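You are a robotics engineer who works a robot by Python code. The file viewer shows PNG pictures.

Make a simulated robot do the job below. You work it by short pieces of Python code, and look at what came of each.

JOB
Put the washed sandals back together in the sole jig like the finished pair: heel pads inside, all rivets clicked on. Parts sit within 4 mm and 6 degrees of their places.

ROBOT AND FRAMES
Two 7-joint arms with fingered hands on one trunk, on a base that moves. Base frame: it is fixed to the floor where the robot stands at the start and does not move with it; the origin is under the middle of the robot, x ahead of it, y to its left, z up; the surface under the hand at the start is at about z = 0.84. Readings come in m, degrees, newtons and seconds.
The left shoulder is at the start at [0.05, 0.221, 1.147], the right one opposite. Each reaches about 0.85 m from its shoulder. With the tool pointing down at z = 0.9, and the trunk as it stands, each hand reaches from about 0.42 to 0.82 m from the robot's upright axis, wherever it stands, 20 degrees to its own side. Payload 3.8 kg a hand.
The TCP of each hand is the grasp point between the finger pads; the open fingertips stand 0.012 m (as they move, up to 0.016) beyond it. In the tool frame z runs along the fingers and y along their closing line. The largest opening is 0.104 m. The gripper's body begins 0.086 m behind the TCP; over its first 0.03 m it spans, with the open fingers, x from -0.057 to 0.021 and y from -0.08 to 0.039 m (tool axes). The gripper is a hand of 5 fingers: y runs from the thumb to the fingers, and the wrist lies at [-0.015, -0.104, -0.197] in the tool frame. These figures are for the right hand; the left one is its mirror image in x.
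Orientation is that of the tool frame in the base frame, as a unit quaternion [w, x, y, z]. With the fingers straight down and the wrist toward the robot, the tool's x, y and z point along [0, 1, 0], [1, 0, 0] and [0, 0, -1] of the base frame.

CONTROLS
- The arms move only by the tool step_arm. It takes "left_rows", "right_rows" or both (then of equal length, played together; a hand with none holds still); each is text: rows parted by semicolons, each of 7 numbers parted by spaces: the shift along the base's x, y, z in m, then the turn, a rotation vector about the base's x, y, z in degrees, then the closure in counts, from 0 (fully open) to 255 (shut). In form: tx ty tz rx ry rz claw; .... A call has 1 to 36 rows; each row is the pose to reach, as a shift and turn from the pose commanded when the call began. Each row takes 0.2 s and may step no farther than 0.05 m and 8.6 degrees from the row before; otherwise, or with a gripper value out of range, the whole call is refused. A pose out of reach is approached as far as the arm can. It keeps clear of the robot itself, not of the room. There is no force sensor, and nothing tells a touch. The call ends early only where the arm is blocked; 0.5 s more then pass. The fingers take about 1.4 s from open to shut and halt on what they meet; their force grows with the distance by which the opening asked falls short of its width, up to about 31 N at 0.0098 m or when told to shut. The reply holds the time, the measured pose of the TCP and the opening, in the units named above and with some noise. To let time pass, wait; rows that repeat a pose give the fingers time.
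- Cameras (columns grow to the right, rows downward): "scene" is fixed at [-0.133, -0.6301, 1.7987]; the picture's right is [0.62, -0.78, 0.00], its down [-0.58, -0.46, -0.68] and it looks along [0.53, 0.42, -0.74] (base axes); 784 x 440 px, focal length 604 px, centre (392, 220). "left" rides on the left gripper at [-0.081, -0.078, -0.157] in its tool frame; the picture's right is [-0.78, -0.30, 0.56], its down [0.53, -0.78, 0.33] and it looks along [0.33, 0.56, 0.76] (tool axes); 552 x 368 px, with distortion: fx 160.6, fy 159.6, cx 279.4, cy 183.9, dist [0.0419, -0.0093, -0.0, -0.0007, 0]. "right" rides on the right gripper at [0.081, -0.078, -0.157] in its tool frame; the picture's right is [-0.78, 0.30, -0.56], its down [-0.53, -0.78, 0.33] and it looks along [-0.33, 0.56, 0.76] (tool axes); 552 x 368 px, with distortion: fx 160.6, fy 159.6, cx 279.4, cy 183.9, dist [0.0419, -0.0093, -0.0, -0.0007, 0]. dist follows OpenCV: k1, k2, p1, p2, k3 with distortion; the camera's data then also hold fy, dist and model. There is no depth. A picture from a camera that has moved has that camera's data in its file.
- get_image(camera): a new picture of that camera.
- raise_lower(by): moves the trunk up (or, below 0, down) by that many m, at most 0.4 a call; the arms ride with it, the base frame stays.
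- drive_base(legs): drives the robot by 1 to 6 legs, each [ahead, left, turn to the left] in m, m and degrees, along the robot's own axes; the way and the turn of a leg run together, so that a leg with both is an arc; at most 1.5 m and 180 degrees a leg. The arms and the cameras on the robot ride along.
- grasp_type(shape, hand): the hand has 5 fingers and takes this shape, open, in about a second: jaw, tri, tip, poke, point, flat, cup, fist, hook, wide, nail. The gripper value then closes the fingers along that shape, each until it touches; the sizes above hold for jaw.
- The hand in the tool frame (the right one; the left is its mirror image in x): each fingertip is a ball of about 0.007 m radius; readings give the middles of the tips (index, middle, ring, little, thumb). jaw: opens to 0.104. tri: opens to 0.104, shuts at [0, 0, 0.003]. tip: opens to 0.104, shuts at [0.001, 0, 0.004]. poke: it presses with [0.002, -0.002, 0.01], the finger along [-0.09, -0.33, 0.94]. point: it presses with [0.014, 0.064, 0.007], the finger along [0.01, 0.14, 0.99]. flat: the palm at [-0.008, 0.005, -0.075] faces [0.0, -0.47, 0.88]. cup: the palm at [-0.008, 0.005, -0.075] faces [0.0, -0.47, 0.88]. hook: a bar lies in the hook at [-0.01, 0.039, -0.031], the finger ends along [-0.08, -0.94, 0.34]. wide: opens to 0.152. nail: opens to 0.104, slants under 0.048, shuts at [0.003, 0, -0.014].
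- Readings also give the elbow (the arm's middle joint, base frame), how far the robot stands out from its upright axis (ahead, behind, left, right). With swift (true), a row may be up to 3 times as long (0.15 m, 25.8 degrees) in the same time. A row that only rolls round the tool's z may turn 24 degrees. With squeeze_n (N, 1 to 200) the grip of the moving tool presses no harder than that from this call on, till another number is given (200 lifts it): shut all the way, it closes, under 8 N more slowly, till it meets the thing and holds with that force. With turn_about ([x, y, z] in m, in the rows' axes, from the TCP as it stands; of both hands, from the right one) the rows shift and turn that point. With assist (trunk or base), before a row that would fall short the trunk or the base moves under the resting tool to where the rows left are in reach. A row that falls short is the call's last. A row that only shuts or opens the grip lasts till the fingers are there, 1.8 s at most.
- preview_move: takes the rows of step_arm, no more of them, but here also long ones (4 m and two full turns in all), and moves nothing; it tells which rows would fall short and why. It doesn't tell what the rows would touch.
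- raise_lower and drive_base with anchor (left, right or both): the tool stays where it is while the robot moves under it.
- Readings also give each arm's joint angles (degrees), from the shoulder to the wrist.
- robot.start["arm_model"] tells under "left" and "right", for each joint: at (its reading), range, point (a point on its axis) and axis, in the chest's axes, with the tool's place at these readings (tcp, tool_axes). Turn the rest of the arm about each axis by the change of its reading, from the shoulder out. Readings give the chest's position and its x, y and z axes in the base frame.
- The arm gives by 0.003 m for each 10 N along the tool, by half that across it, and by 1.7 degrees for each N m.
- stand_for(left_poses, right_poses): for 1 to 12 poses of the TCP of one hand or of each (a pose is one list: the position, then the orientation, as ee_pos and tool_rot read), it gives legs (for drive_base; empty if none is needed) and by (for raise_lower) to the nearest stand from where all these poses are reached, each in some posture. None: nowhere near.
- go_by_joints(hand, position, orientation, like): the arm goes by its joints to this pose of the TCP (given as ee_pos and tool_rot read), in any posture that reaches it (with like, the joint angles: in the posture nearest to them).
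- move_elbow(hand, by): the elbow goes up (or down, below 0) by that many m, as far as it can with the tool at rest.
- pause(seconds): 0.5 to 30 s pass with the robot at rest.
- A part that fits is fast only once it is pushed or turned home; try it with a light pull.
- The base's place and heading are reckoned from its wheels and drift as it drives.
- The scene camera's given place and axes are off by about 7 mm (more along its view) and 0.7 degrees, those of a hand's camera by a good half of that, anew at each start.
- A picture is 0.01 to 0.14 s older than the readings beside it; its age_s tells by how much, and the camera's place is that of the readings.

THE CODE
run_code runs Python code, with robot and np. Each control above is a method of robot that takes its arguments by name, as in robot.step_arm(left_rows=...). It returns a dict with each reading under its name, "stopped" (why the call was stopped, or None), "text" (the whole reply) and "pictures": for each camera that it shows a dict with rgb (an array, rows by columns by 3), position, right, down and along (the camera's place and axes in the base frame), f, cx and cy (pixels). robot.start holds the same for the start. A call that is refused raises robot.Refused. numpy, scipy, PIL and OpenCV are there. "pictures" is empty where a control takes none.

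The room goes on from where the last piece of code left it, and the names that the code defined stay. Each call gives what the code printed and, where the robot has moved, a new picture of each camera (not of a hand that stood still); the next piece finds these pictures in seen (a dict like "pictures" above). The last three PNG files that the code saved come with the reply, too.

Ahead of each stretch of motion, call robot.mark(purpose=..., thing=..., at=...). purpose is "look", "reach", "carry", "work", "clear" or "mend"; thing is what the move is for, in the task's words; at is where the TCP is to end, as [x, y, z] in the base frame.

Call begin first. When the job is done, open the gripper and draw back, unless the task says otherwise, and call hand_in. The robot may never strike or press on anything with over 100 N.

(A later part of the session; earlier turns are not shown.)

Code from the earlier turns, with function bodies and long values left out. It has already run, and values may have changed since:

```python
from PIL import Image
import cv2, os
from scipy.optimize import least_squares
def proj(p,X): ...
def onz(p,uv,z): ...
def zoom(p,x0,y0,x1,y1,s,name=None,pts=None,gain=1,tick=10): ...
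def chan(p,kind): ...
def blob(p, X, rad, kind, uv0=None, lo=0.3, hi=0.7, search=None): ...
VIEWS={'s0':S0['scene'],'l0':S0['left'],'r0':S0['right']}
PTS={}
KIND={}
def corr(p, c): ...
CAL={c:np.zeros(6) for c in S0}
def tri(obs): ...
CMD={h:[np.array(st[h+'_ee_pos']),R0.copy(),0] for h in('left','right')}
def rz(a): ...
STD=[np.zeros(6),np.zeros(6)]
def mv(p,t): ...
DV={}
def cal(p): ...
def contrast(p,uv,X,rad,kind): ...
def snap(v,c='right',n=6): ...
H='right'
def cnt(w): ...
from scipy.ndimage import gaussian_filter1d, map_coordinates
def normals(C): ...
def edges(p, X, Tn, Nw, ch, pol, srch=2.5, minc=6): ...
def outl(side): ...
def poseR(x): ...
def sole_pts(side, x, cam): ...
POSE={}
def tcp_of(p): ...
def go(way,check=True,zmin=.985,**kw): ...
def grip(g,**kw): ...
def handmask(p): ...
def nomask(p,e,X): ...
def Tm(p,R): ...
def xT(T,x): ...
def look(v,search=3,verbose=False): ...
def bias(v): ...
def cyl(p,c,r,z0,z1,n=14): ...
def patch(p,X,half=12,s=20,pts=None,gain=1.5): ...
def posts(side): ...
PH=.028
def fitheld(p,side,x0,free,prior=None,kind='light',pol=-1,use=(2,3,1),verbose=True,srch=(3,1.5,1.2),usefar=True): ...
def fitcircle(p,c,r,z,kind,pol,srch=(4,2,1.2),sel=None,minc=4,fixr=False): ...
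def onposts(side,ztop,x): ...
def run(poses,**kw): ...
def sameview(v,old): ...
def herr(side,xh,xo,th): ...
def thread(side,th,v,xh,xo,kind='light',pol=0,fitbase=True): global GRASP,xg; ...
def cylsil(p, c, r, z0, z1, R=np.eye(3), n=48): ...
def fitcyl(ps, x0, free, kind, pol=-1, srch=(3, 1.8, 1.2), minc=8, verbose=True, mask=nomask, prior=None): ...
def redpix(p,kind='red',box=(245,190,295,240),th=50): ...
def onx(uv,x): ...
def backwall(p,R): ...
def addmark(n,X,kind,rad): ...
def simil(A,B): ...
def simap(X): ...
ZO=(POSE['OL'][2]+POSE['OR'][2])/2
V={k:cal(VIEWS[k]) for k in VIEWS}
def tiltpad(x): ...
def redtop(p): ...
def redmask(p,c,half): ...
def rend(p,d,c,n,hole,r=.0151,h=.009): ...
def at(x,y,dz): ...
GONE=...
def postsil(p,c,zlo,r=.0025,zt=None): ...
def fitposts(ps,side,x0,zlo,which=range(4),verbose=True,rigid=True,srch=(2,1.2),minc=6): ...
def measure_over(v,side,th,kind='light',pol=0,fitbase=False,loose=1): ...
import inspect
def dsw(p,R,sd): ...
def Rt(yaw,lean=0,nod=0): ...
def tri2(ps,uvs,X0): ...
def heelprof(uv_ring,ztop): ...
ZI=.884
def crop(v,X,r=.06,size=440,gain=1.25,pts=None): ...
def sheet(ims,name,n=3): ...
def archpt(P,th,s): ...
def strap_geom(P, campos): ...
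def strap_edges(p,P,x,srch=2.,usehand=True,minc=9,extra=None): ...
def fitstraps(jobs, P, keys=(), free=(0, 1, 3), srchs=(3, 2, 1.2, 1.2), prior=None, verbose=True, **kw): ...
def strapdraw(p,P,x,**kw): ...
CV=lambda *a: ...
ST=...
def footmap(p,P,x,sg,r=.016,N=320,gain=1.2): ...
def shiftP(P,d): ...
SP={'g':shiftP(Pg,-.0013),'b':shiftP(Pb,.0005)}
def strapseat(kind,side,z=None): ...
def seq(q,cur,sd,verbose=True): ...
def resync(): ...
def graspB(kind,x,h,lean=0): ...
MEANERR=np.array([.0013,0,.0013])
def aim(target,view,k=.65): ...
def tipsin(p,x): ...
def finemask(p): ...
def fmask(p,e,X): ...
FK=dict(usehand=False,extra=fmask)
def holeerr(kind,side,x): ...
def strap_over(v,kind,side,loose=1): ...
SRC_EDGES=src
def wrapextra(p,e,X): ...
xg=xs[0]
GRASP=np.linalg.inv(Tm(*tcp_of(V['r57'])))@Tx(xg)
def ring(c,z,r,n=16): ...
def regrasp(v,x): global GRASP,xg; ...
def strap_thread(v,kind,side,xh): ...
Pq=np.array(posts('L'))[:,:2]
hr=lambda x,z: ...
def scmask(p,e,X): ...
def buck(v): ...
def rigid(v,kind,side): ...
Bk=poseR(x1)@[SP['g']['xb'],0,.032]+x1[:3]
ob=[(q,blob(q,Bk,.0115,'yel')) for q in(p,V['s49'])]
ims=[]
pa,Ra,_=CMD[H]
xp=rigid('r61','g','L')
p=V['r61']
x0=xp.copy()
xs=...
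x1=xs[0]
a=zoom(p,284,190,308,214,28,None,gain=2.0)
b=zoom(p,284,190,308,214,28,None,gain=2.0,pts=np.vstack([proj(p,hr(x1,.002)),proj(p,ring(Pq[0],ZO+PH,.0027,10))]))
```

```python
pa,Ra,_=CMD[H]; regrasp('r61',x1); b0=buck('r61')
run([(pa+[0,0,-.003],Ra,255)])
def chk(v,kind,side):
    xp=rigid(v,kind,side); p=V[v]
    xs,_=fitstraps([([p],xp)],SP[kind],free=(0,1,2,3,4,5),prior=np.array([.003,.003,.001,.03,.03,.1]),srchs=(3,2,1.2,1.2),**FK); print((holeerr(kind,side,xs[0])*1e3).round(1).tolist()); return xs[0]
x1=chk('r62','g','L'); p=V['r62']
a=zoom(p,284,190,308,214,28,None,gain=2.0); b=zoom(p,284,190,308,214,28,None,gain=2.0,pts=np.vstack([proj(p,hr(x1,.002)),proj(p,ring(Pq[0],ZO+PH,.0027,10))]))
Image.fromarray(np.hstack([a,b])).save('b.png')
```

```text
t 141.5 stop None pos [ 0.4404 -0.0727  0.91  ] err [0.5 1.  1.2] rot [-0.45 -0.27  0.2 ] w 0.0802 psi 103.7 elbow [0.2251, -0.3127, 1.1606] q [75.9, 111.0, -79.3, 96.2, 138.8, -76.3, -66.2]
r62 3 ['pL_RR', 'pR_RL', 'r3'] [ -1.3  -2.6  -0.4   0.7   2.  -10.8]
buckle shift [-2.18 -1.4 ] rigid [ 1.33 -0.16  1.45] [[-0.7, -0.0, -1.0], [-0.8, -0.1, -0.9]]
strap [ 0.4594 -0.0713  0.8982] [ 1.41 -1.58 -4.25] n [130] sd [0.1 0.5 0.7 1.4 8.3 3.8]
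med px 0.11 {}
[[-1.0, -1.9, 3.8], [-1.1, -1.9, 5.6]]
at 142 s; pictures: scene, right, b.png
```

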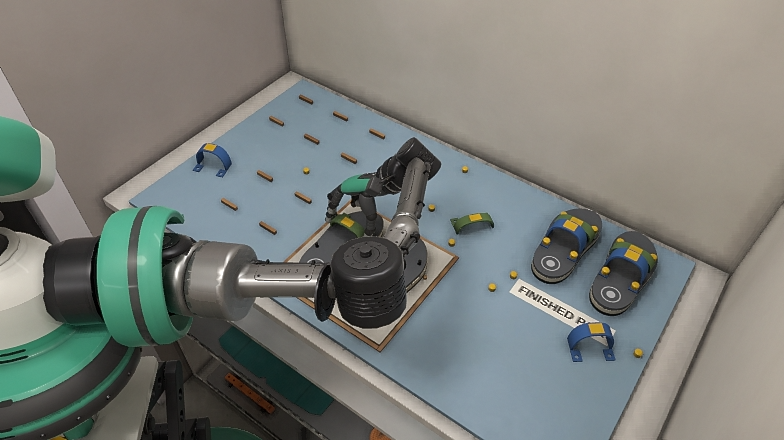

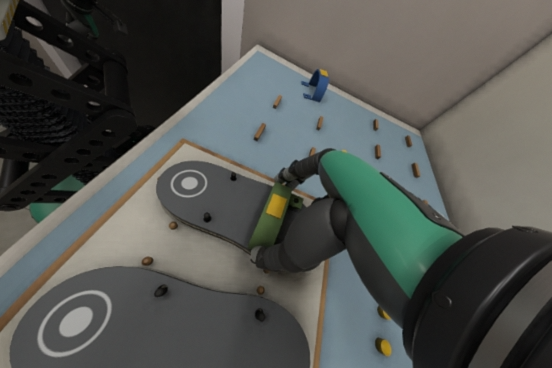

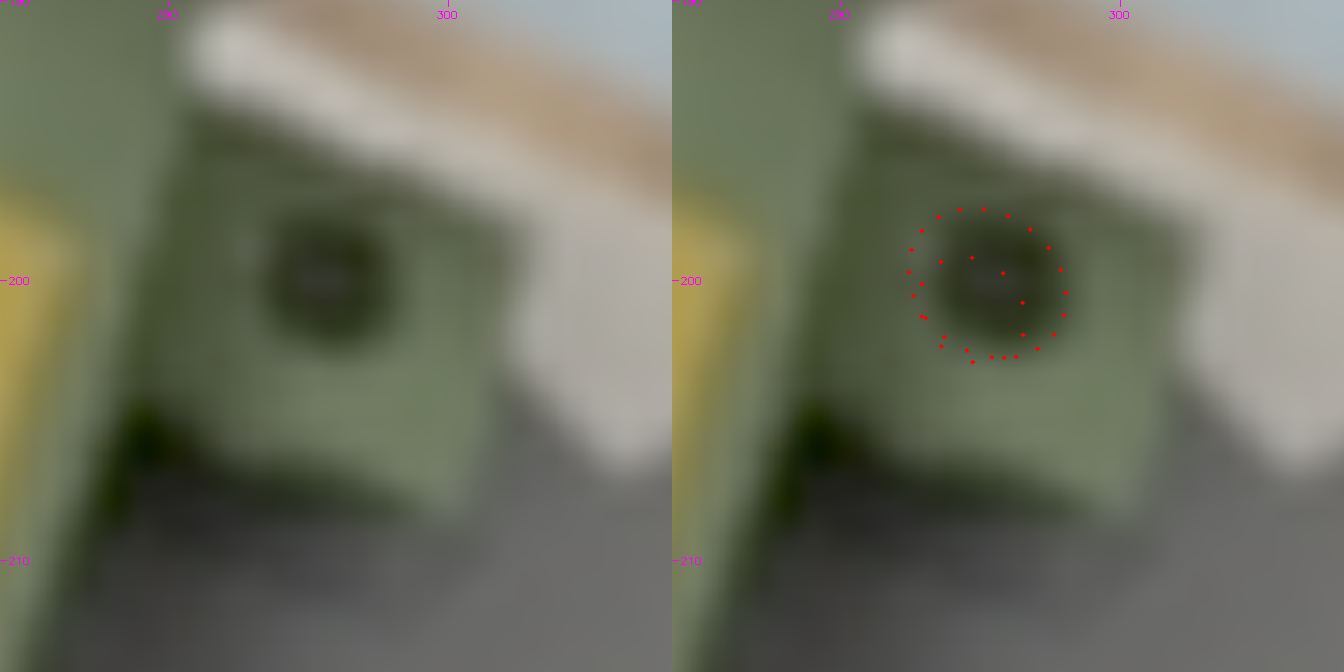

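```python
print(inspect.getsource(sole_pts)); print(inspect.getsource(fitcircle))
p=V['r54']; C=onposts('L',ZI,np.zeros(8)); c=C[:3]+rz(C[3])@[-.039,0,0]
rr=np.arange(0,.026,.0002); a=np.linspace(0,2*np.pi,40,endpoint=False)
for v,s in(('r58','R'),('r53','L')):
    p=V[v]; C=onposts(s,ZI,np.zeros(8)); c=C[:3]+rz(C[3])@[-.039,0,0]; c=onz(p,blob(p,c,.009,'light',search=4),ZI)
    X=c+np.stack([rr[:,None]*np.cos(a),rr[:,None]*np.sin(a),0*rr[:,None]*a],-1); uv=proj(p,X); P_=map_coordinates(chan(p,'light'),[uv[...,1],uv[...,0]],order=3).mean(1); g=np.gradient(P_)
    print(v,c.round(4),[(round(rr[k]*1e3,1),round(float(g[k]),1)) for k in range(1,len(g)-1) if abs(g[k])>2 and abs(g[k])>=abs(g[k-1]) and abs(g[k])>abs(g[k+1])])
```

```text
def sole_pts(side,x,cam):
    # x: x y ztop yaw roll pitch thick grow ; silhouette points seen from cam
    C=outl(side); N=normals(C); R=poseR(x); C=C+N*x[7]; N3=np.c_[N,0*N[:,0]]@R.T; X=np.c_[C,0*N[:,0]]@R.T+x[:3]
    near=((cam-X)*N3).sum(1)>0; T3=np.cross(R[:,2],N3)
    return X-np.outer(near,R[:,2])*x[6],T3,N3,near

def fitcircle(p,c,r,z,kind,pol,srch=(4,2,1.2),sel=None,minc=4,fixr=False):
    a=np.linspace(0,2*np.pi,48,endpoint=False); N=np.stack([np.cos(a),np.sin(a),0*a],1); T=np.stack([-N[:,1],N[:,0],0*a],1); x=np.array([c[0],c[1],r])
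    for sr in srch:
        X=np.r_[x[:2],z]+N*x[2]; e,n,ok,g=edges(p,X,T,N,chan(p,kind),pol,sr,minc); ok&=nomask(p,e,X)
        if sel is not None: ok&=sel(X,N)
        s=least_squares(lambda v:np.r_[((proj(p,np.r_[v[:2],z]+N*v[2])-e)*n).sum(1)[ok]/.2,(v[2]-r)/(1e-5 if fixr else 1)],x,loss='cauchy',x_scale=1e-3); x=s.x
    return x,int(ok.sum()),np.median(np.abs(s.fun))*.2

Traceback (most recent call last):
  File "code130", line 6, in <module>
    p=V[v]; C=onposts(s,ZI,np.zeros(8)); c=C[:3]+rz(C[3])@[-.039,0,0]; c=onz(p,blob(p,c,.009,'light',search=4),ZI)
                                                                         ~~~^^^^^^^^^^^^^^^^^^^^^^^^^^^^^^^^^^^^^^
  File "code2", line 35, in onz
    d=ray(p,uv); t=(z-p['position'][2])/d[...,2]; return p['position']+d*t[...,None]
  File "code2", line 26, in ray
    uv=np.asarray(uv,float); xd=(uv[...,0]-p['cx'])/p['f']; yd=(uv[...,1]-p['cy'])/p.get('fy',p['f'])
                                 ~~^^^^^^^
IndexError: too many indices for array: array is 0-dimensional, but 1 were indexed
at 142 s; pictures: none, as the robot has not moved
```

```python
for v,s in(('r46','R'),('r53','L'),('r58b','L')):
    p=V[v]; C=onposts(s,ZI,np.zeros(8)); c=C[:3]+rz(C[3])@[-.039,0,0]; c=onz(p,blob(p,c,.009,'light',search=4),ZI)
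    X=c+np.stack([rr[:,None]*np.cos(a),rr[:,None]*np.sin(a),0*rr[:,None]*a],-1); uv=proj(p,X); P_=map_coordinates(chan(p,'light'),[uv[...,1],uv[...,0]],order=3).mean(1); g=np.gradient(P_)
    print(v,c.round(4),[(float(round(rr[k]*1e3,1)),round(float(g[k]),1)) for k in range(1,len(g)-1) if abs(g[k])>2 and abs(g[k])>=abs(g[k-1]) and abs(g[k])>abs(g[k+1])])
```

```text
r46 [ 0.3412 -0.1984  0.884 ] [(8.2, -10.3), (16.0, 11.4), (18.2, -11.0)]
r53 [ 0.3362 -0.0726  0.884 ] [(8.2, -11.0), (16.0, 10.8), (18.2, -11.3)]
r58b [ 0.3369 -0.0722  0.884 ] [(8.2, -10.0), (16.0, 10.3), (18.2, -10.4)]
at 142 s; pictures: none, as the robot has not moved
```

```python
INS={s:np.r_[onposts(s,ZI,np.zeros(8))[:6],.0065,0] for s in 'LR'}; RO=np.array([-.0388,-.0007])
AA=np.linspace(0,2*np.pi,28,endpoint=False); NN=np.c_[np.cos(AA),np.sin(AA),0*AA]; TT=np.c_[-NN[:,1],NN[:,0],0*AA]
RAD=[(.0082,-1),(.016,1),(.0182,-1)]
OUT={s:outl(s) for s in 'LR'}; OUN={s:normals(OUT[s]) for s in 'LR'}
def ins_feats(s,ro):
    c=np.r_[ro[0],ro[1]*(1 if s=='L' else -1),0]
    X=[c+NN*r for r,_ in RAD]+[np.c_[OUT[s],0*OUT[s][:,0]]]; N=[NN]*3+[np.c_[OUN[s],0*OUT[s][:,0]]]
    pol=np.concatenate([np.full(28,k) for _,k in RAD]+[np.ones(len(OUT[s]))]); isout=np.r_[np.zeros(84,bool),np.ones(len(OUT[s]),bool)]
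    return np.vstack(X),np.vstack(N),pol,isout
OCC=[]   # occluders: functions (p,uv)->bool hidden
def ins_obs(p,s,sr=1.5):
    x=INS[s]; X0,N0,pol,isout=ins_feats(s,RO); R=poseR(x); X=X0@R.T+x[:3]; N=N0@R.T; T=np.cross([0,0,1],N); ch=chan(p,'light')
    vis=((X-p['position'])@p['along'])>.35*np.linalg.norm(X-p['position'],axis=1)
    e=np.zeros((len(X),2)); n=e.copy(); ok=np.zeros(len(X),bool)
    for k in(1,-1):
        m=(pol==k)&vis
        if m.any(): e[m],n[m],ok[m],g=edges(p,X[m],T[m],N[m],ch,k,sr,10)
    d=p['position']-X; ok&=~isout|((d*N).sum(1)/np.linalg.norm(d,axis=1)<-.08)
    ok&=nomask(p,e,X)
    f=p['f32']; i=np.clip(np.round(e-n*2).astype(int),0,[f.shape[1]-1,f.shape[0]-1]); c=f[i[:,1],i[:,0]]; ok&=(c.max(1)-c.min(1))<.12*c.mean(1)+2
    return np.where(ok)[0],e[ok],n[ok]
def freeblobs(p):
    hm=cv2.dilate(handmask(p),np.ones((13,13),np.uint8)) if p['name']=='right' else None; F=[]
    for n in PTS:
        if n in GONE or n not in KIND or n=='r8': continue
        if ((PTS[n]-p['position'])@p['along'])<.4*np.linalg.norm(PTS[n]-p['position']): continue
        k,rad=KIND[n]; uv=blob(p,PTS[n],rad,k)
        if uv is None or (hm is not None and hm[int(uv[1]),int(uv[0])]): continue
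        c,s=contrast(p,uv,PTS[n],rad*.85,k)
        if c>(9 if k!='yel' else 35) and s<.3*c and np.linalg.norm(uv-proj(p,PTS[n]))<1.5: F.append((n,uv))
    return F
def adjust(vs,fit_ins=False,verbose=True,srs=(2.5,1.3),sig=(.0007,.0025),sides='LR'):
    global RO
    base={v:mv(corr(VIEWS[v],CAL[VIEWS[v]['name']]),STD[VIEWS[v]['stand']]) for v in vs}; hv=[v for v in vs if VIEWS[v]['name']=='right']
    C={v:(np.array(DV.get(v,np.zeros(6))) if v in hv else np.zeros(6)) for v in vs}
    for sr in srs:
        P_={v:corr(base[v],C[v]) for v in vs}; E={(v,s):ins_obs(P_[v],s,sr) for v in vs for s in sides}; B={v:freeblobs(P_[v]) for v in hv}
        def unpack(z):
            c=dict(C); c.update({v:z[6*k:6*k+6] for k,v in enumerate(hv)}); I={s:INS[s].copy() for s in 'LR'}; ro=RO
            if fit_ins:
                w=z[6*len(hv):]; I['L'][[0,1,2,3]]=w[:4]; I['R'][[0,1,2,3]]=w[4:8]; ro=w[8:10]
            return c,I,ro
        def f(z):
            c,I,ro=unpack(z); r=[]; W={s:ins_feats(s,ro)[0]@poseR(I[s]).T+I[s][:3] for s in sides}
            for v in vs:
                q=corr(base[v],c[v])
                for s in sides:
                    i,e,n=E[v,s]
                    if len(i): r.append(((proj(q,W[s][i])-e)*n).sum(1)/.35)
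                if v in hv and B[v]: r.append((proj(q,np.array([PTS[b[0]] for b in B[v]]))-np.array([b[1] for b in B[v]])).ravel()/.2)
            r+=[c[v]/np.repeat(sig,3) for v in hv]
            return np.concatenate(r)
        z0=np.concatenate([C[v] for v in hv]+([INS['L'][:4],INS['R'][:4],RO] if fit_ins else []))
        s_=least_squares(f,z0,loss='soft_l1',x_scale=1e-3,max_nfev=10); C,I,RO=unpack(s_.x); INS.update(I)
    for v in hv:
        DV[v]=C[v].copy(); V[v]=corr(base[v],C[v])
        if verbose: print(v,[len(E[v,s][0]) for s in sides],[b[0] for b in B[v]],(C[v]*1e3).round(1),'tcp',tcp_of(V[v])[0].round(4),'fk',VIEWS[v]['tcp'])
    if verbose: print('med',(np.median(np.abs(s_.fun))*.35).round(3),{s:(INS[s][:3].round(4).tolist(),np.degrees(INS[s][3]).round(2)) for s in 'LR'} if fit_ins else '',RO.round(4))
adjust(['s45','r54','r58','r58b','r59','r60','r61','r62'],True,srs=(2.5,1.5,1.2))
```

```text
r54 [144, 110] ['pL_RR', 'pL_H', 'pR_FL', 'pR_RL', 'r2', 'r3', 'r4'] [-1.  -1.   0.2 -1.4 -1.2  2.2] tcp [ 0.4127 -0.0696  0.9592] fk [ 0.4136 -0.0695  0.9593]
r58 [134, 85] ['pL_RR', 'pL_H', 'pR_FL', 'pR_RL', 'r3', 'r4'] [-0.5 -0.8 -0.5 -1.1 -0.4  1. ] tcp [ 0.4379 -0.0718  0.9099] fk [ 0.4385 -0.0728  0.91  ]
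r58b [138, 79] ['pL_RR', 'pL_H', 'pR_FL', 'pR_RL', 'r3', 'r4'] [-0.5 -0.6 -0.3 -2.7 -1.1 -3. ] tcp [ 0.4371 -0.0717  0.9049] fk [ 0.4386 -0.0731  0.9045]
r59 [143, 124] ['pL_RR', 'pR_FL', 'pR_RL'] [ 0.1 -1.5  0.6 -4.6 -1.3 -1.3] tcp [ 0.44   -0.0737  0.9149] fk [ 0.4403 -0.074   0.9154]
r60 [142, 120] ['pL_RR', 'pR_FL', 'pR_RL'] [-0.8 -0.4  0.9 -2.  -2.8 -1.4] tcp [ 0.4379 -0.0726  0.9129] fk [ 0.4391 -0.0729  0.9123]
r61 [141, 123] ['pL_RR', 'pR_FL', 'pR_RL'] [ 0.2 -0.6  0.3 -2.8 -1.4 -1.1] tcp [ 0.4402 -0.0731  0.9123] fk [ 0.4412 -0.0743  0.9125]
r62 [142, 122] ['pL_RR', 'pR_FL', 'pR_RL'] [ 0.2 -1.5  0.1 -0.3 -1.9 -1.4] tcp [ 0.4404 -0.0732  0.9096] fk [ 0.4404 -0.0727  0.91  ]
med 0.09 {'L': ([0.376, -0.071, 0.8842], np.float64(1.4)), 'R': ([0.3806, -0.1965, 0.8845], np.float64(3.11))} [-0.0392  0.    ]
at 142 s; pictures: none, as the robot has not moved
```

```python
def postedges(p,c,zt,r,sr):
    d=(p['position'][:2]-c); a0=np.arctan2(d[1],d[0]); a=a0+np.pi+np.radians(np.linspace(-80,80,9)); N=np.c_[np.cos(a),np.sin(a),0*a]
    dz=[0]*9; 
    for sg in(1,-1):
        for z in(-.001,-.0022,-.0034):
            N=np.vstack([N,[np.cos(a0+sg*np.pi/2),np.sin(a0+sg*np.pi/2),0]]); dz.append(z)
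    dz=np.array(dz); T=np.where((dz==0)[:,None],np.cross([0,0,1],N),[0,0,1]); X=np.r_[c,zt]+N*r+np.outer(dz,[0,0,1])
    ch=chan(p,'light'); e,n,ok,g=edges(p,X,T,N,ch,1,sr,5); ok&=nomask(p,e,X)
    o=e+n*2; ok&=map_coordinates(ch,[o[:,1],o[:,0]],order=1,mode='nearest')<1.6*np.median(map_coordinates(ch,[o[:,1],o[:,0]],order=1,mode='nearest'))
    return N[ok],dz[ok],e[ok],n[ok]
def fitpost(ps,c,free=(0,1,2,3),zt=ZO+PH,r=.0027,verbose=True):
    x=np.r_[c[:2],zt,r]; free=list(free)
    for sr in(1.5,1.0):
        D=[(p,)+postedges(p,x[:2],x[2],x[3],sr) for p in ps]
        def f(v):
            y=x.copy(); y[free]=v
            return np.concatenate([((proj(p,y[:3]+N*y[3]+np.outer(dz,[0,0,1]))-e)*n).sum(1)/.2 for p,N,dz,e,n in D if len(N)]+[(y-np.r_[c[:2],zt,r])/[.003,.003,.003,.0005]])
        s=least_squares(f,x[free],loss='soft_l1',x_scale=1e-3); x[free]=s.x
    if verbose: print('post',x.round(4),'d',((x[:2]-c[:2])*1e3).round(1),[len(d[1]) for d in D],'med',(np.median(np.abs(s.fun))*.2).round(2))
    return x
vs=['r54','r58','r58b','r59','r60','r61','r62']
for s,i in(('L',2),('L',3),('R',0),('R',2)): fitpost([V[v] for v in vs],np.array(posts(s))[i])
for i in range(4): fitpost([V['s45']]+([V['r54']] if i!=1 else [V['r53']]),np.array(posts('L'))[i],free=(0,1),zt=.894)
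for v in vs[1:]:
    p=V[v]; x0=np.r_[.46,-.0697,.8964,np.radians([1.5,0,dict(r58=-4,r58b=-18,r59=2.5,r60=-1,r61=1.7,r62=-4.3)[v]])]
    xs,_=fitstraps([([p],x0)],SP['g'],free=(0,1,2,3,4,5),prior=np.array([.003,.003,.0001,.03,.03,.1]),srchs=(2,1.2,1.2),verbose=False,**FK); print(v,np.degrees(xs[0][3:]).round(1),(holeerr('g','L',xs[0])*1e3).round(1).tolist(),(tipsin(p,xs[0])[[0,1,4]]*1e3).round(1).tolist())
```

```text
post [ 0.3745 -0.0402  0.893   0.0029] d [0.7 0.8] [10, 10, 15, 9, 10, 9, 9] med 0.09
post [ 0.376  -0.0997  0.8935  0.003 ] d [0.7 0.3] [15, 15, 15, 15, 15, 15, 15] med 0.12
post [ 0.4651 -0.1578  0.8938  0.0029] d [0.5 0.8] [15, 15, 15, 15, 15, 15, 15] med 0.11
post [ 0.3794 -0.1676  0.8922  0.0034] d [0.2 0.2] [15, 14, 14, 13, 12, 13, 13] med 0.16
post [ 0.4603 -0.0356  0.894   0.0027] d [0.7 0.3] [15, 11] med 0.09
post [ 0.4609 -0.1037  0.894   0.0027] d [-0.4 -0.9] [15, 0] med 0.16
post [ 0.3743 -0.0408  0.894   0.0027] d [0.5 0.2] [15, 10] med 0.1
post [ 0.3759 -0.0997  0.894   0.0027] d [0.6 0.2] [15, 15] med 0.18
r58 [ 1.1 -0.6 -5. ] [[0.7, -0.3, 2.6], [0.3, -0.3, 3.3]] [[-33.1, 46.8, 11.1], [-15.2, 44.6, 10.4], [-21.5, -44.3, 12.0]]
r58b [  1.7  -0.3 -17.8] [[-0.1, 0.1, 2.7], [0.1, 0.1, 3.1]] [[-32.1, 45.5, 12.9], [-14.2, 44.5, 8.6], [-20.3, -44.4, 12.1]]
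r59 [ 2.3 -0.8  2.6] [[-0.6, -1.0, 2.4], [0.5, -1.0, 3.4]] [[-31.5, 45.9, 14.6], [-14.9, 43.6, 11.3], [-20.1, -45.1, 14.6]]
r60 [ 1.5 -0.8 -0.9] [[-1.6, -0.7, 2.4], [-1.4, -0.7, 3.3]] [[-31.0, 46.4, 14.6], [-14.6, 44.1, 10.5], [-19.8, -44.7, 13.5]]
r61 [ 1.  -0.8  1.7] [[-0.1, -1.8, 2.4], [-0.5, -1.8, 3.3]] [[-31.0, 46.7, 12.7], [-14.4, 44.6, 9.4], [-20.7, -45.6, 11.6]]
r62 [ 1.  -1.3 -3.7] [[0.1, -2.0, 2.1], [-0.4, -2.0, 3.7]] [[-29.8, 46.7, 13.3], [-14.2, 45.4, 9.4], [-20.3, -44.0, 11.1]]
at 142 s; pictures: none, as the robot has not moved
```

```python
PD={'L':np.array([.00065,.00045]),'R':np.array([.0004,.0005])}
POSE['OL']=POSE['OL'].copy(); POSE['OR']=POSE['OR'].copy()
print(np.array(posts('L')).round(4))
POSE['OL'][:2]+=PD['L']; POSE['OR'][:2]+=PD['R']; print(np.array(posts('L')).round(4)); Pq=np.array(posts('L'))[:,:2]
def look2(v,verbose=True,**kw):
    snap(v); DV.pop(v,None); adjust([v],verbose=verbose,srs=(3,1.5,1.2),**kw); return V[v]
def chk(v,kind,side,z,pitch,sz=.0001):
    p=look2(v); x0=xT(Tm(*tcp_of(p))@GRASP,np.r_[xg[:6],0,0])[:6]; print('rigid',(holeerr(kind,side,x0)*1e3).round(1).tolist(),'buckle shift',(buck(v)-b0).round(2))
    x0[5]=np.radians(pitch) if pitch is not None else x0[5]
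    if z is not None: x0[2]=z
    xs,_=fitstraps([([p],x0)],SP[kind],free=(0,1,2,3,4,5),prior=np.array([.003,.003,sz,.03,.03,.1]),srchs=(3,2,1.2,1.2),verbose=False,**FK)
    print(v,np.degrees(xs[0][3:]).round(1),(holeerr(kind,side,xs[0])*1e3).round(1).tolist(),(tipsin(p,xs[0])[[0,1,4]]*1e3).round(1).tolist()); return xs[0]
pa,Ra,_=CMD[H]
run([(pa+[.0011,.0014,0],Ra,255)])
x1=chk('r63','g','L',.894,-2); p=V['r63']
a=zoom(p,284,190,308,214,28,None,gain=2.0); b=zoom(p,284,190,308,214,28,None,gain=2.0,pts=np.vstack([proj(p,hr(x1,.002)),proj(p,ring(Pq[0],ZO+PH,.003,10))]))
Image.fromarray(np.hstack([a,b])).save('b.png')
```

```text
[[ 0.4596 -0.0359  0.8655]
 [ 0.4613 -0.1029  0.8655]
 [ 0.3739 -0.041   0.8655]
 [ 0.3754 -0.1     0.8655]]
[[ 0.4603 -0.0355  0.8655]
 [ 0.4619 -0.1024  0.8655]
 [ 0.3745 -0.0405  0.8655]
 [ 0.376  -0.0995  0.8655]]
t 142.0 stop None pos [ 0.4418 -0.0729  0.9092] err [ 0.8 -0.6  0.4] rot [-0.58 -0.28  0.1 ] w 0.0802 psi 103.6 elbow [0.2273, -0.3098, 1.1573] q [75.9, 110.9, -79.2, 96.2, 138.8, -76.3, -66.1]
r63 [143, 121] ['pL_RR', 'pR_FL', 'pR_RL'] [ 0.6 -0.1  0.3 -1.4 -0.5  0.1] tcp [ 0.441  -0.0728  0.909 ] fk [ 0.4418 -0.0729  0.9092]
med 0.077  [-0.0392  0.    ]
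rigid [[0.3, -0.8, -2.7], [-0.2, -0.8, -2.3]] buckle shift [-1.11 -0.85]
r63 [ 0.4 -1.4 -0.1] [[-0.0, -2.2, -0.4], [-1.2, -2.3, 1.3]] [[-30.5, 46.6, 13.2], [-14.7, 45.4, 10.3], [-20.1, -44.1, 11.7]]
at 142 s; pictures: scene, b.png
```

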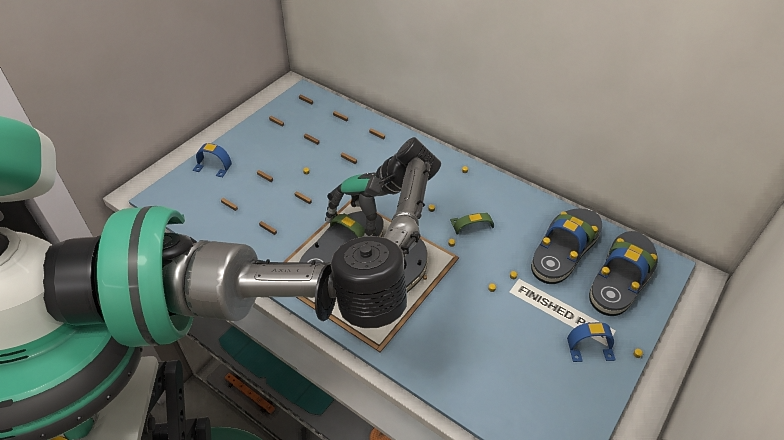

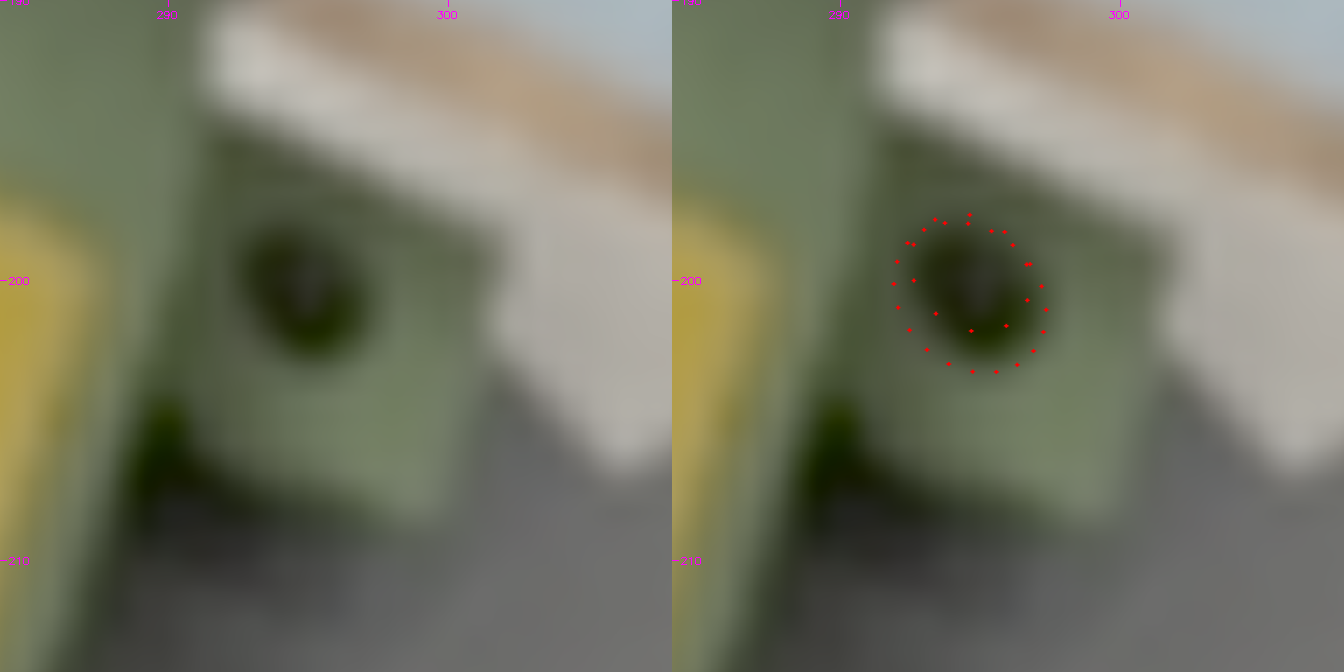

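```python
x1[2]=.892; x1[1]+=.0012; x1[4]=np.radians(-.8); regrasp('r63',x1); b0=buck('r63')
pa,Ra,_=CMD[H]
run([(pa+[.0003,.0007,-.003],Ra,255)])
x2=chk('r64','g','L',None,None,.001); p=V['r64']
a=zoom(p,284,190,308,214,28,None,gain=2.0); b=zoom(p,284,190,308,214,28,None,gain=2.0,pts=np.vstack([proj(p,hr(x2,.002)),proj(p,ring(Pq[0],ZO+PH,.003,10))]))
Image.fromarray(np.hstack([a,b])).save('b.png')
```

```text
t 142.7 stop None pos [ 0.4419 -0.0718  0.9088] err [ 0.6 -0.2  3. ] rot [-0.46 -0.27  0.08] w 0.0801 psi 103.7 elbow [0.2278, -0.3118, 1.1603] q [75.8, 110.6, -79.3, 96.0, 138.8, -76.1, -66.2]
r64 [143, 118] ['pL_RR', 'pR_FL', 'pR_RL'] [-0.2 -2.  -0.6 -3.2 -2.4 -0.3] tcp [ 0.4413 -0.072   0.9078] fk [ 0.4419 -0.0718  0.9088]
med 0.08  [-0.0392  0.    ]
rigid [[0.2, -0.2, -3.2], [-0.9, -0.3, -2.3]] buckle shift [-0.23 -0.02]
r64 [ 0.2 -1.1 -0.2] [[0.3, -1.3, -2.1], [-1.0, -1.3, -0.8]] [[-30.7, 46.3, 13.8], [-14.6, 44.2, 11.8], [-19.9, -44.3, 12.5]]
at 143 s; pictures: scene, b.png
```

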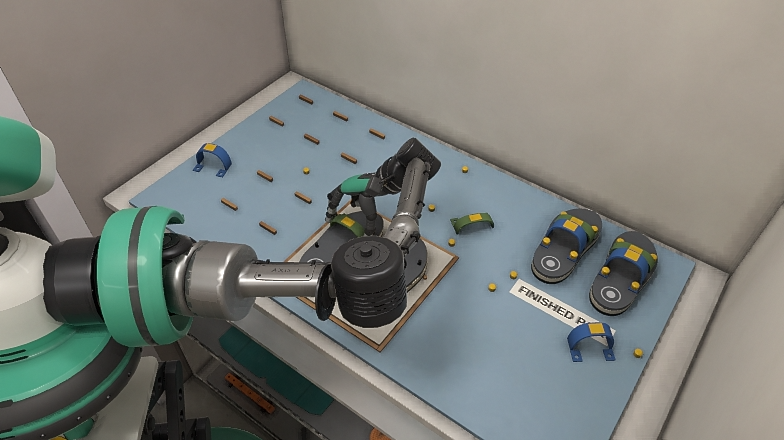

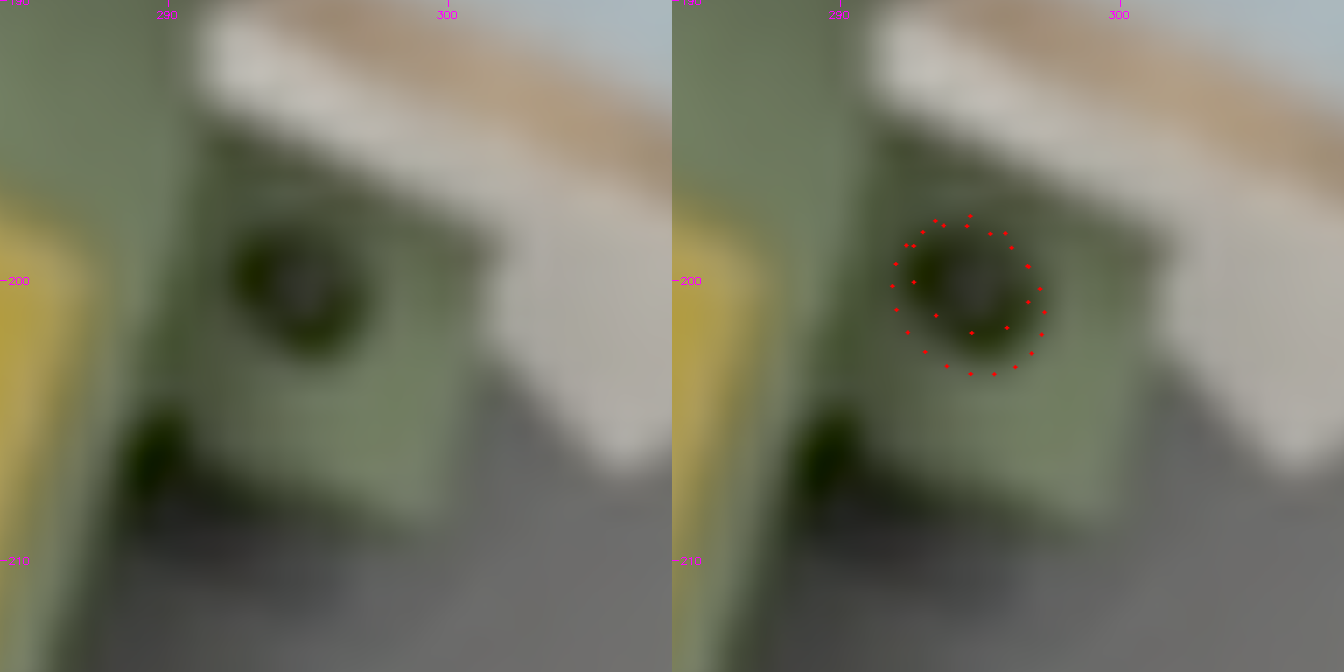

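```python
pa,Ra,_=CMD[H]; b0=buck('r64'); regrasp('r64',x2)
run([(pa+[.0002,.0003,-.0035],Ra,255)])
x2=chk('r65','g','L',None,None,.001); p=V['r65']
a=zoom(p,284,190,308,214,28,None,gain=2.0); b=zoom(p,284,190,308,214,28,None,gain=2.0,pts=np.vstack([proj(p,hr(x2,.002)),proj(p,ring(Pq[0],ZO+PH,.003,10))]))
Image.fromarray(np.hstack([a,b])).save('b.png')
```

```text
t 143.3 stop None pos [ 0.4419 -0.072   0.9043] err [ 0.4 -0.7  2. ] rot [-0.46 -0.27  0.08] w 0.0816 psi 104.0 elbow [0.2281, -0.3107, 1.1591] q [75.7, 110.5, -79.6, 96.0, 138.8, -75.7, -66.3]
r65 [143, 115] ['pL_RR', 'pR_FL', 'pR_RL'] [-0.3 -0.7  0.  -0.2 -0.7 -1.9] tcp [ 0.4411 -0.0711  0.9052] fk [ 0.4419 -0.072   0.9043]
med 0.071  [-0.0392  0.    ]
rigid [[0.1, -0.3, -4.6], [-1.2, -0.3, -3.3]] buckle shift [-0.45  0.61]
r65 [ 0.5 -1.6 -0.4] [[-0.1, -1.1, -4.9], [-1.1, -1.2, -3.1]] [[-30.7, 46.0, 13.8], [-14.9, 45.3, 10.6], [-19.9, -45.1, 11.7]]
at 143 s; pictures: scene, b.png
```

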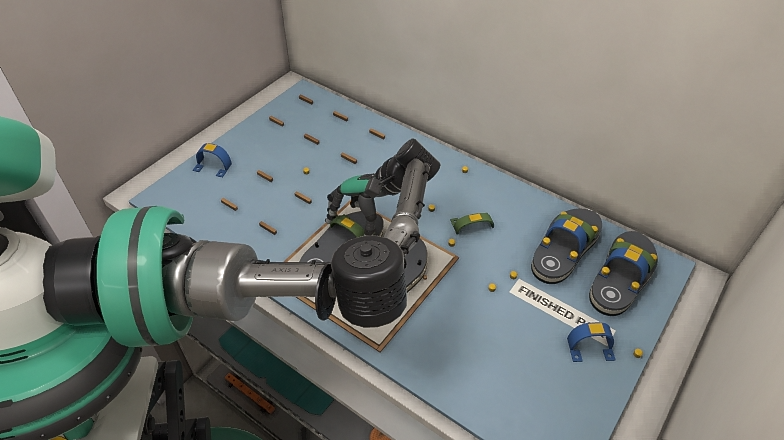

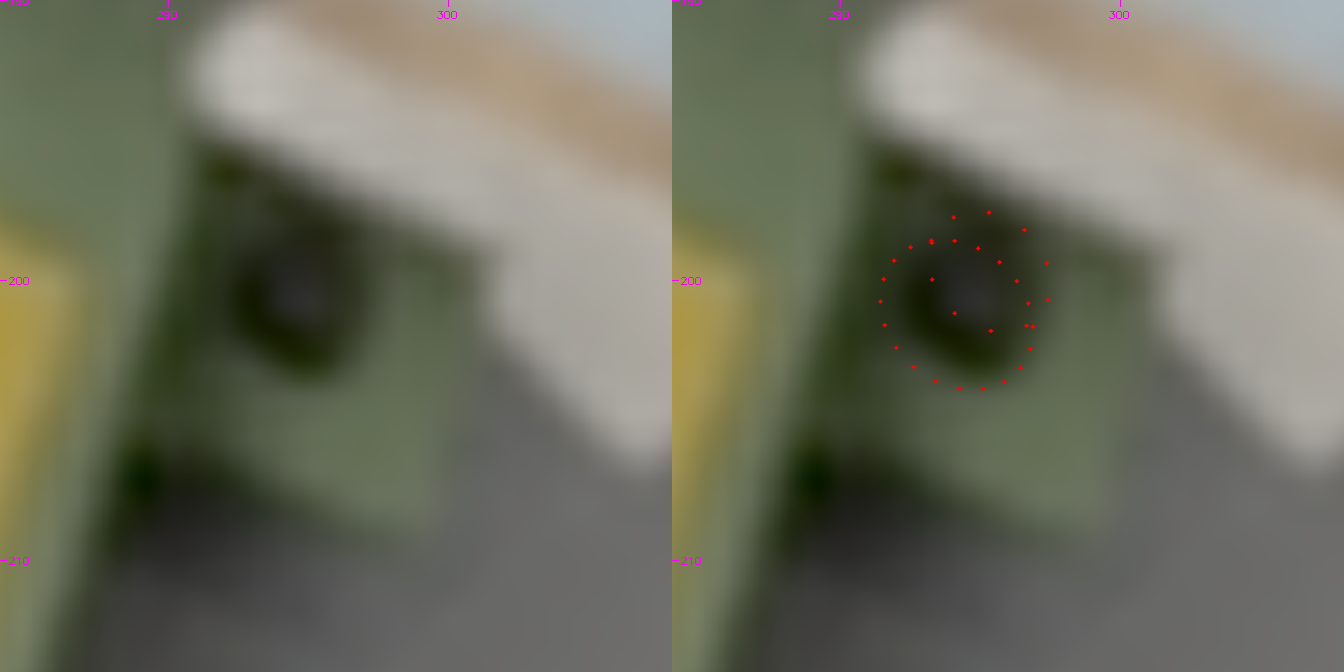

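```python
pa,Ra,_=CMD[H]
robot.mark(purpose='carry',thing='green front strap',at=list((pa-[0,0,.0035]).round(3)))
run([(pa+[.0002,0,-.0035],Ra,255)])
x2=chk('r66','g','L',None,None,.002)
robot.mark(purpose='clear',thing='green front strap',at=list((pa+[0,0,.05]).round(3)))
grip(cnt(.096))
p=look2('r67'); xs,_=fitstraps([([p],strapseat('g','L'))],SP['g'],free=(0,1,2,3,4,5),prior=np.array([.003,.003,.003,.03,.03,.1]),srchs=(3,2,1.2,1.2)); print((holeerr('g','L',xs[0])*1e3).round(1).tolist())
sheet([crop(p,tcp_of(p)[0]-[0,0,.005],r=.06,size=1000,gain=1.6,pts=strapdraw(p,SP['g'],xs[0]))],'a.png',1)
```

```text
t 143.8 stop None pos [ 0.4421 -0.071   0.9026] err [0.4 0.3 3.8] rot [-0.46 -0.27  0.08] w 0.0815 psi 104.3 elbow [0.2298, -0.3089, 1.1594] q [75.6, 110.3, -80.0, 95.7, 138.9, -75.4, -66.7]
r66 [143, 110] ['pL_RR', 'pR_FL', 'pR_RL'] [ 1.  -0.4 -0.2 -1.6 -2.7 -0.3] tcp [ 0.4417 -0.0712  0.9024] fk [ 0.4421 -0.071   0.9026]
med 0.071  [-0.0392  0.    ]
rigid [[0.8, -0.5, -7.4], [-0.7, -0.5, -6.2]] buckle shift [-0.58  0.56]
r66 [ 0.3 -0.9 -0.3] [[0.4, -1.1, -6.9], [-0.8, -1.2, -5.9]] [[-30.6, 45.9, 12.9], [-13.9, 44.6, 10.1], [-19.6, -45.2, 11.7]]
t 145.3 stop None pos [ 0.4432 -0.0736  0.9016] err [ 1.5 -2.3  2.8] rot [-0.35 -0.38  0.07] w 0.0969 psi 104.4 elbow [0.2298, -0.3089, 1.1594] q [75.6, 110.2, -80.1, 95.6, 138.8, -75.3, -66.8]
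r67 [139, 108] ['pL_RR', 'pR_FL', 'pR_RL'] [ 0.9 -0.8  0.4 -0.3 -2.3  0.6] tcp [ 0.4429 -0.0713  0.9009] fk [ 0.4432 -0.0736  0.9016]
med 0.074  [-0.0392  0.    ]
strap [ 0.4609 -0.0698  0.8854] [ 0.33  0.   -0.02] n [96] sd [0.1 0.1 0.4 1.9 4.2 5.3]
med px 0.14 {}
[[0.4, -0.9, -8.1], [-0.8, -0.9, -8.1]]
at 145 s; pictures: scene, right, a.png
```

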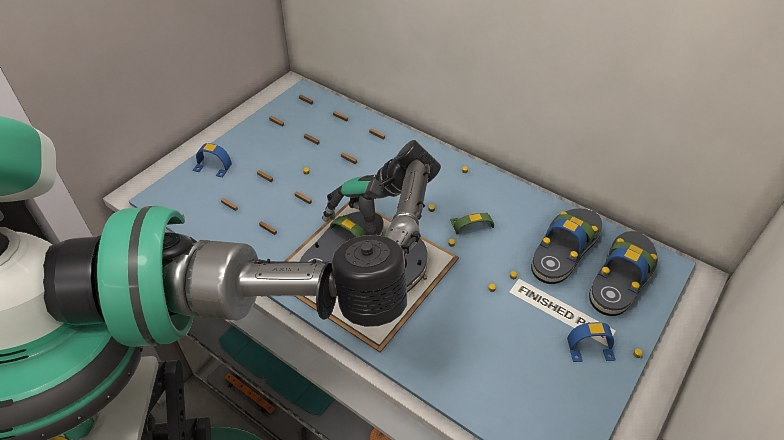

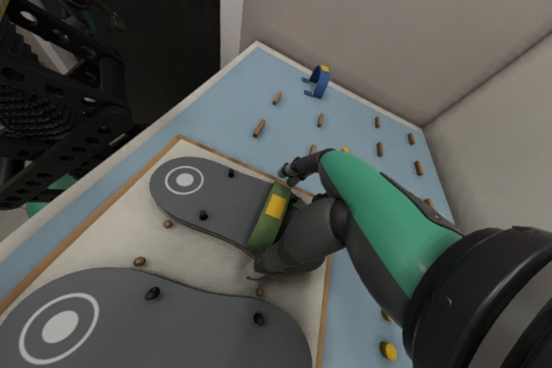

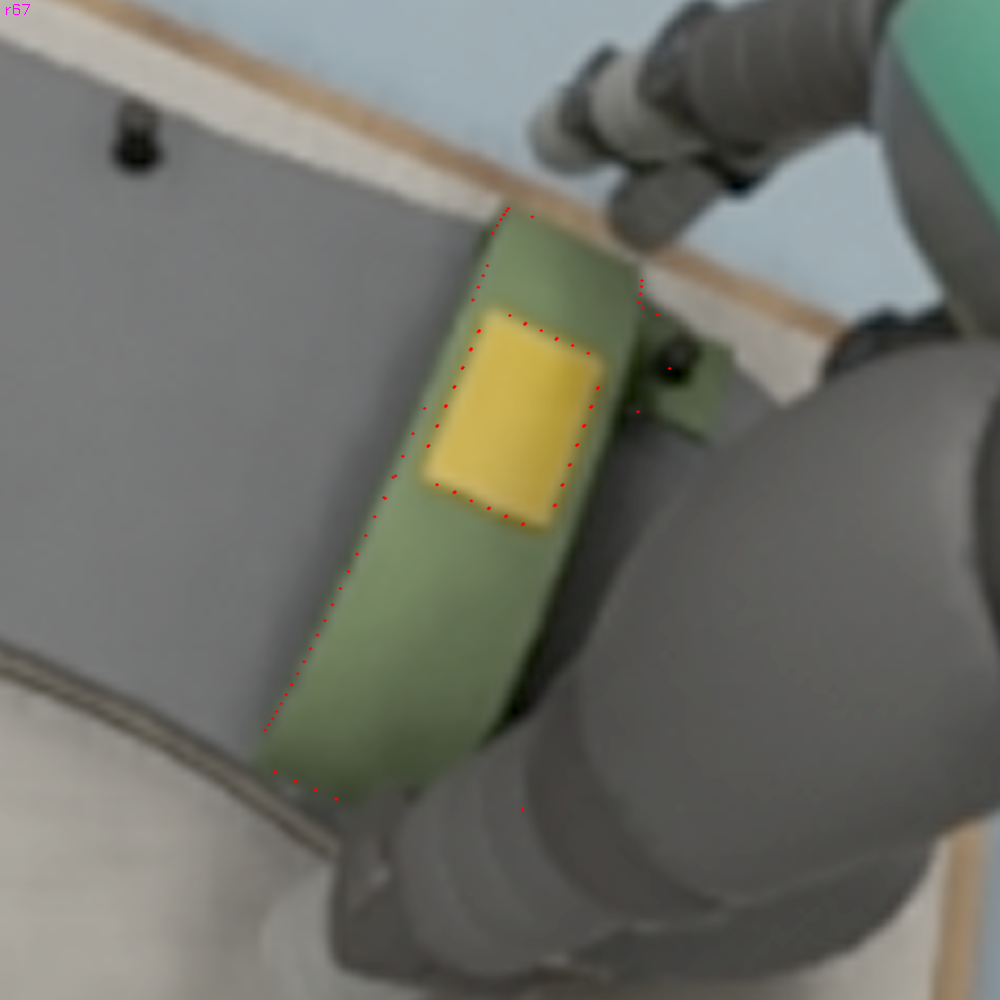

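```python
SEAT={'gL':xs[0].copy()}
pg,Rg=graspB('b',ST['bL'],.016)
robot.mark(purpose='reach',thing='blue rear strap',at=list(pg.round(3)))
pa,Ra,ga=CMD[H]; g=cnt(.096); pre=pg+[0,0,.036]-MEANERR
go([(pa+[0,0,.022],Ra,ga,.015),(pa+[0,.004,.052],Ra,ga,.03),(pre+[0,-.03,.04],Rg,g),(pre+[0,0,.018],Rg,g,.025),(pre,Rg,g,.012)])
p=look('r68',verbose=True); V['s50']=cal(snap('s50','scene'))
# add the holes to the strap model
sg=inspect.getsource(strap_geom) if 'SRC_GEOM' not in globals() else SRC_GEOM0
SRC_GEOM0=sg
SRC_GEOM=sg.replace("    return polys,buck","""    for s_ in(1,-1):
        for z in(0,P['tf']): EX.append(np.array([0,s_*P['hy'],z])+NN[::2]*P['rh']); ET.append(TT[::2]); EK.extend([3]*14)
    return polys,buck""")
exec(SRC_GEOM)
SRC_EDGES=SRC_EDGES.replace("    for Q in polys: cv2.fillConvexPoly(M,cv2.convexHull(np.round((proj(p,W(Q))-lo)*S).astype(np.int32)),1)\n","""    def fill(A,Q): cv2.fillConvexPoly(A,cv2.convexHull(np.round((proj(p,W(Q))-lo)*S).astype(np.int32)),1); return A
    for Q in polys[32:]: fill(M,Q)
    for s_ in(1,-1): M&=1-(fill(B.copy(),np.array([0,s_*P['hy'],0])+NN*P['rh'])&fill(B.copy(),np.array([0,s_*P['hy'],P['tf']])+NN*P['rh']))
    for Q in polys[:32]: fill(M,Q)
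""")
exec(SRC_EDGES)
def wrapextra(p,e,X):
    return nomask(p if 'tips' in p else VIEWS['r47'],e,None) if p['name']=='right' else np.ones(len(e),bool)
xs,Pb2=fitstraps([(CV('s43','r3','r2','r19','r53'),ST['bL']),(CV('r55'),ST['bL']),(CV('r56'),ST['bL']),(CV('r68'),ST['bL']),(CV('s43'),ST['bR'])],SP['b'],('xb','w','a','b','t','n','f2','fi','fo','bl','bw','bt','f1','rh','hy'),free=(0,1,2,3),prior=np.array([.003,.003,.0007,.03]),srchs=(2,1.5,1.2))
sheet([crop(p,pg+[0,0,.005],r=.07,size=1000,gain=1.4,pts=strapdraw(p,Pb2,xs[3]))],'a.png',1)
sheet([footmap(q,Pb2,x,sg) for q,x in zip(CV('r55','r56','r68'),xs[1:4]) for sg in(1,-1)],'b.png',3)
sheet([crop(V['s50'],(.43,-.07,.89),r=.1,size=900)],'c.png',1)
```

```text
t 148.9 stop None pos [0.421  0.3352 0.9071] err [0.8 1.9 1.4] rot [-0.52 -0.34  0.21] w 0.0963 psi 78.2 elbow [0.3623, -0.0643, 1.0772] q [84.4, 49.5, -71.3, 81.8, 102.2, -66.9, -40.8]
r68 0 [] [0. 0. 0. 0. 0. 0.]
strap [0.3987 0.3234 0.8524] [22.82  0.    0.  ] n [156, 170, 165, 149, 130] sd [0.1 0.1 0.1 2.6]
strap [0.3989 0.3236 0.8521] [22.35  0.    0.  ] n [131] sd [0.1 0.1 0.3 1.7]
strap [0.3966 0.3246 0.8525] [22.2  0.   0. ] n [87] sd [0.1 0.2 0.3 2.1]
strap [0.398  0.3241 0.8505] [22.24  0.    0.  ] n [163] sd [0.1 0.1 0.3 2. ]
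strap [ 0.5198 -0.5741  0.8517] [41.24  0.    0.  ] n [195] sd [0.5 0.1 0.7 2.7]
med px 0.13 {'xb': 25.6, 'w': 24.98, 'a': 35.07, 'b': 48.58, 't': 2.42, 'n': 2.77, 'f2': 12.39, 'fi': 8.04, 'fo': 8.17, 'bl': 23.14, 'bw': 17.97, 'bt': 1.84, 'f1': -8.56, 'rh': 3.75, 'hy': 29.42}
at 149 s; pictures: scene, right, a.png, b.png, c.png
```

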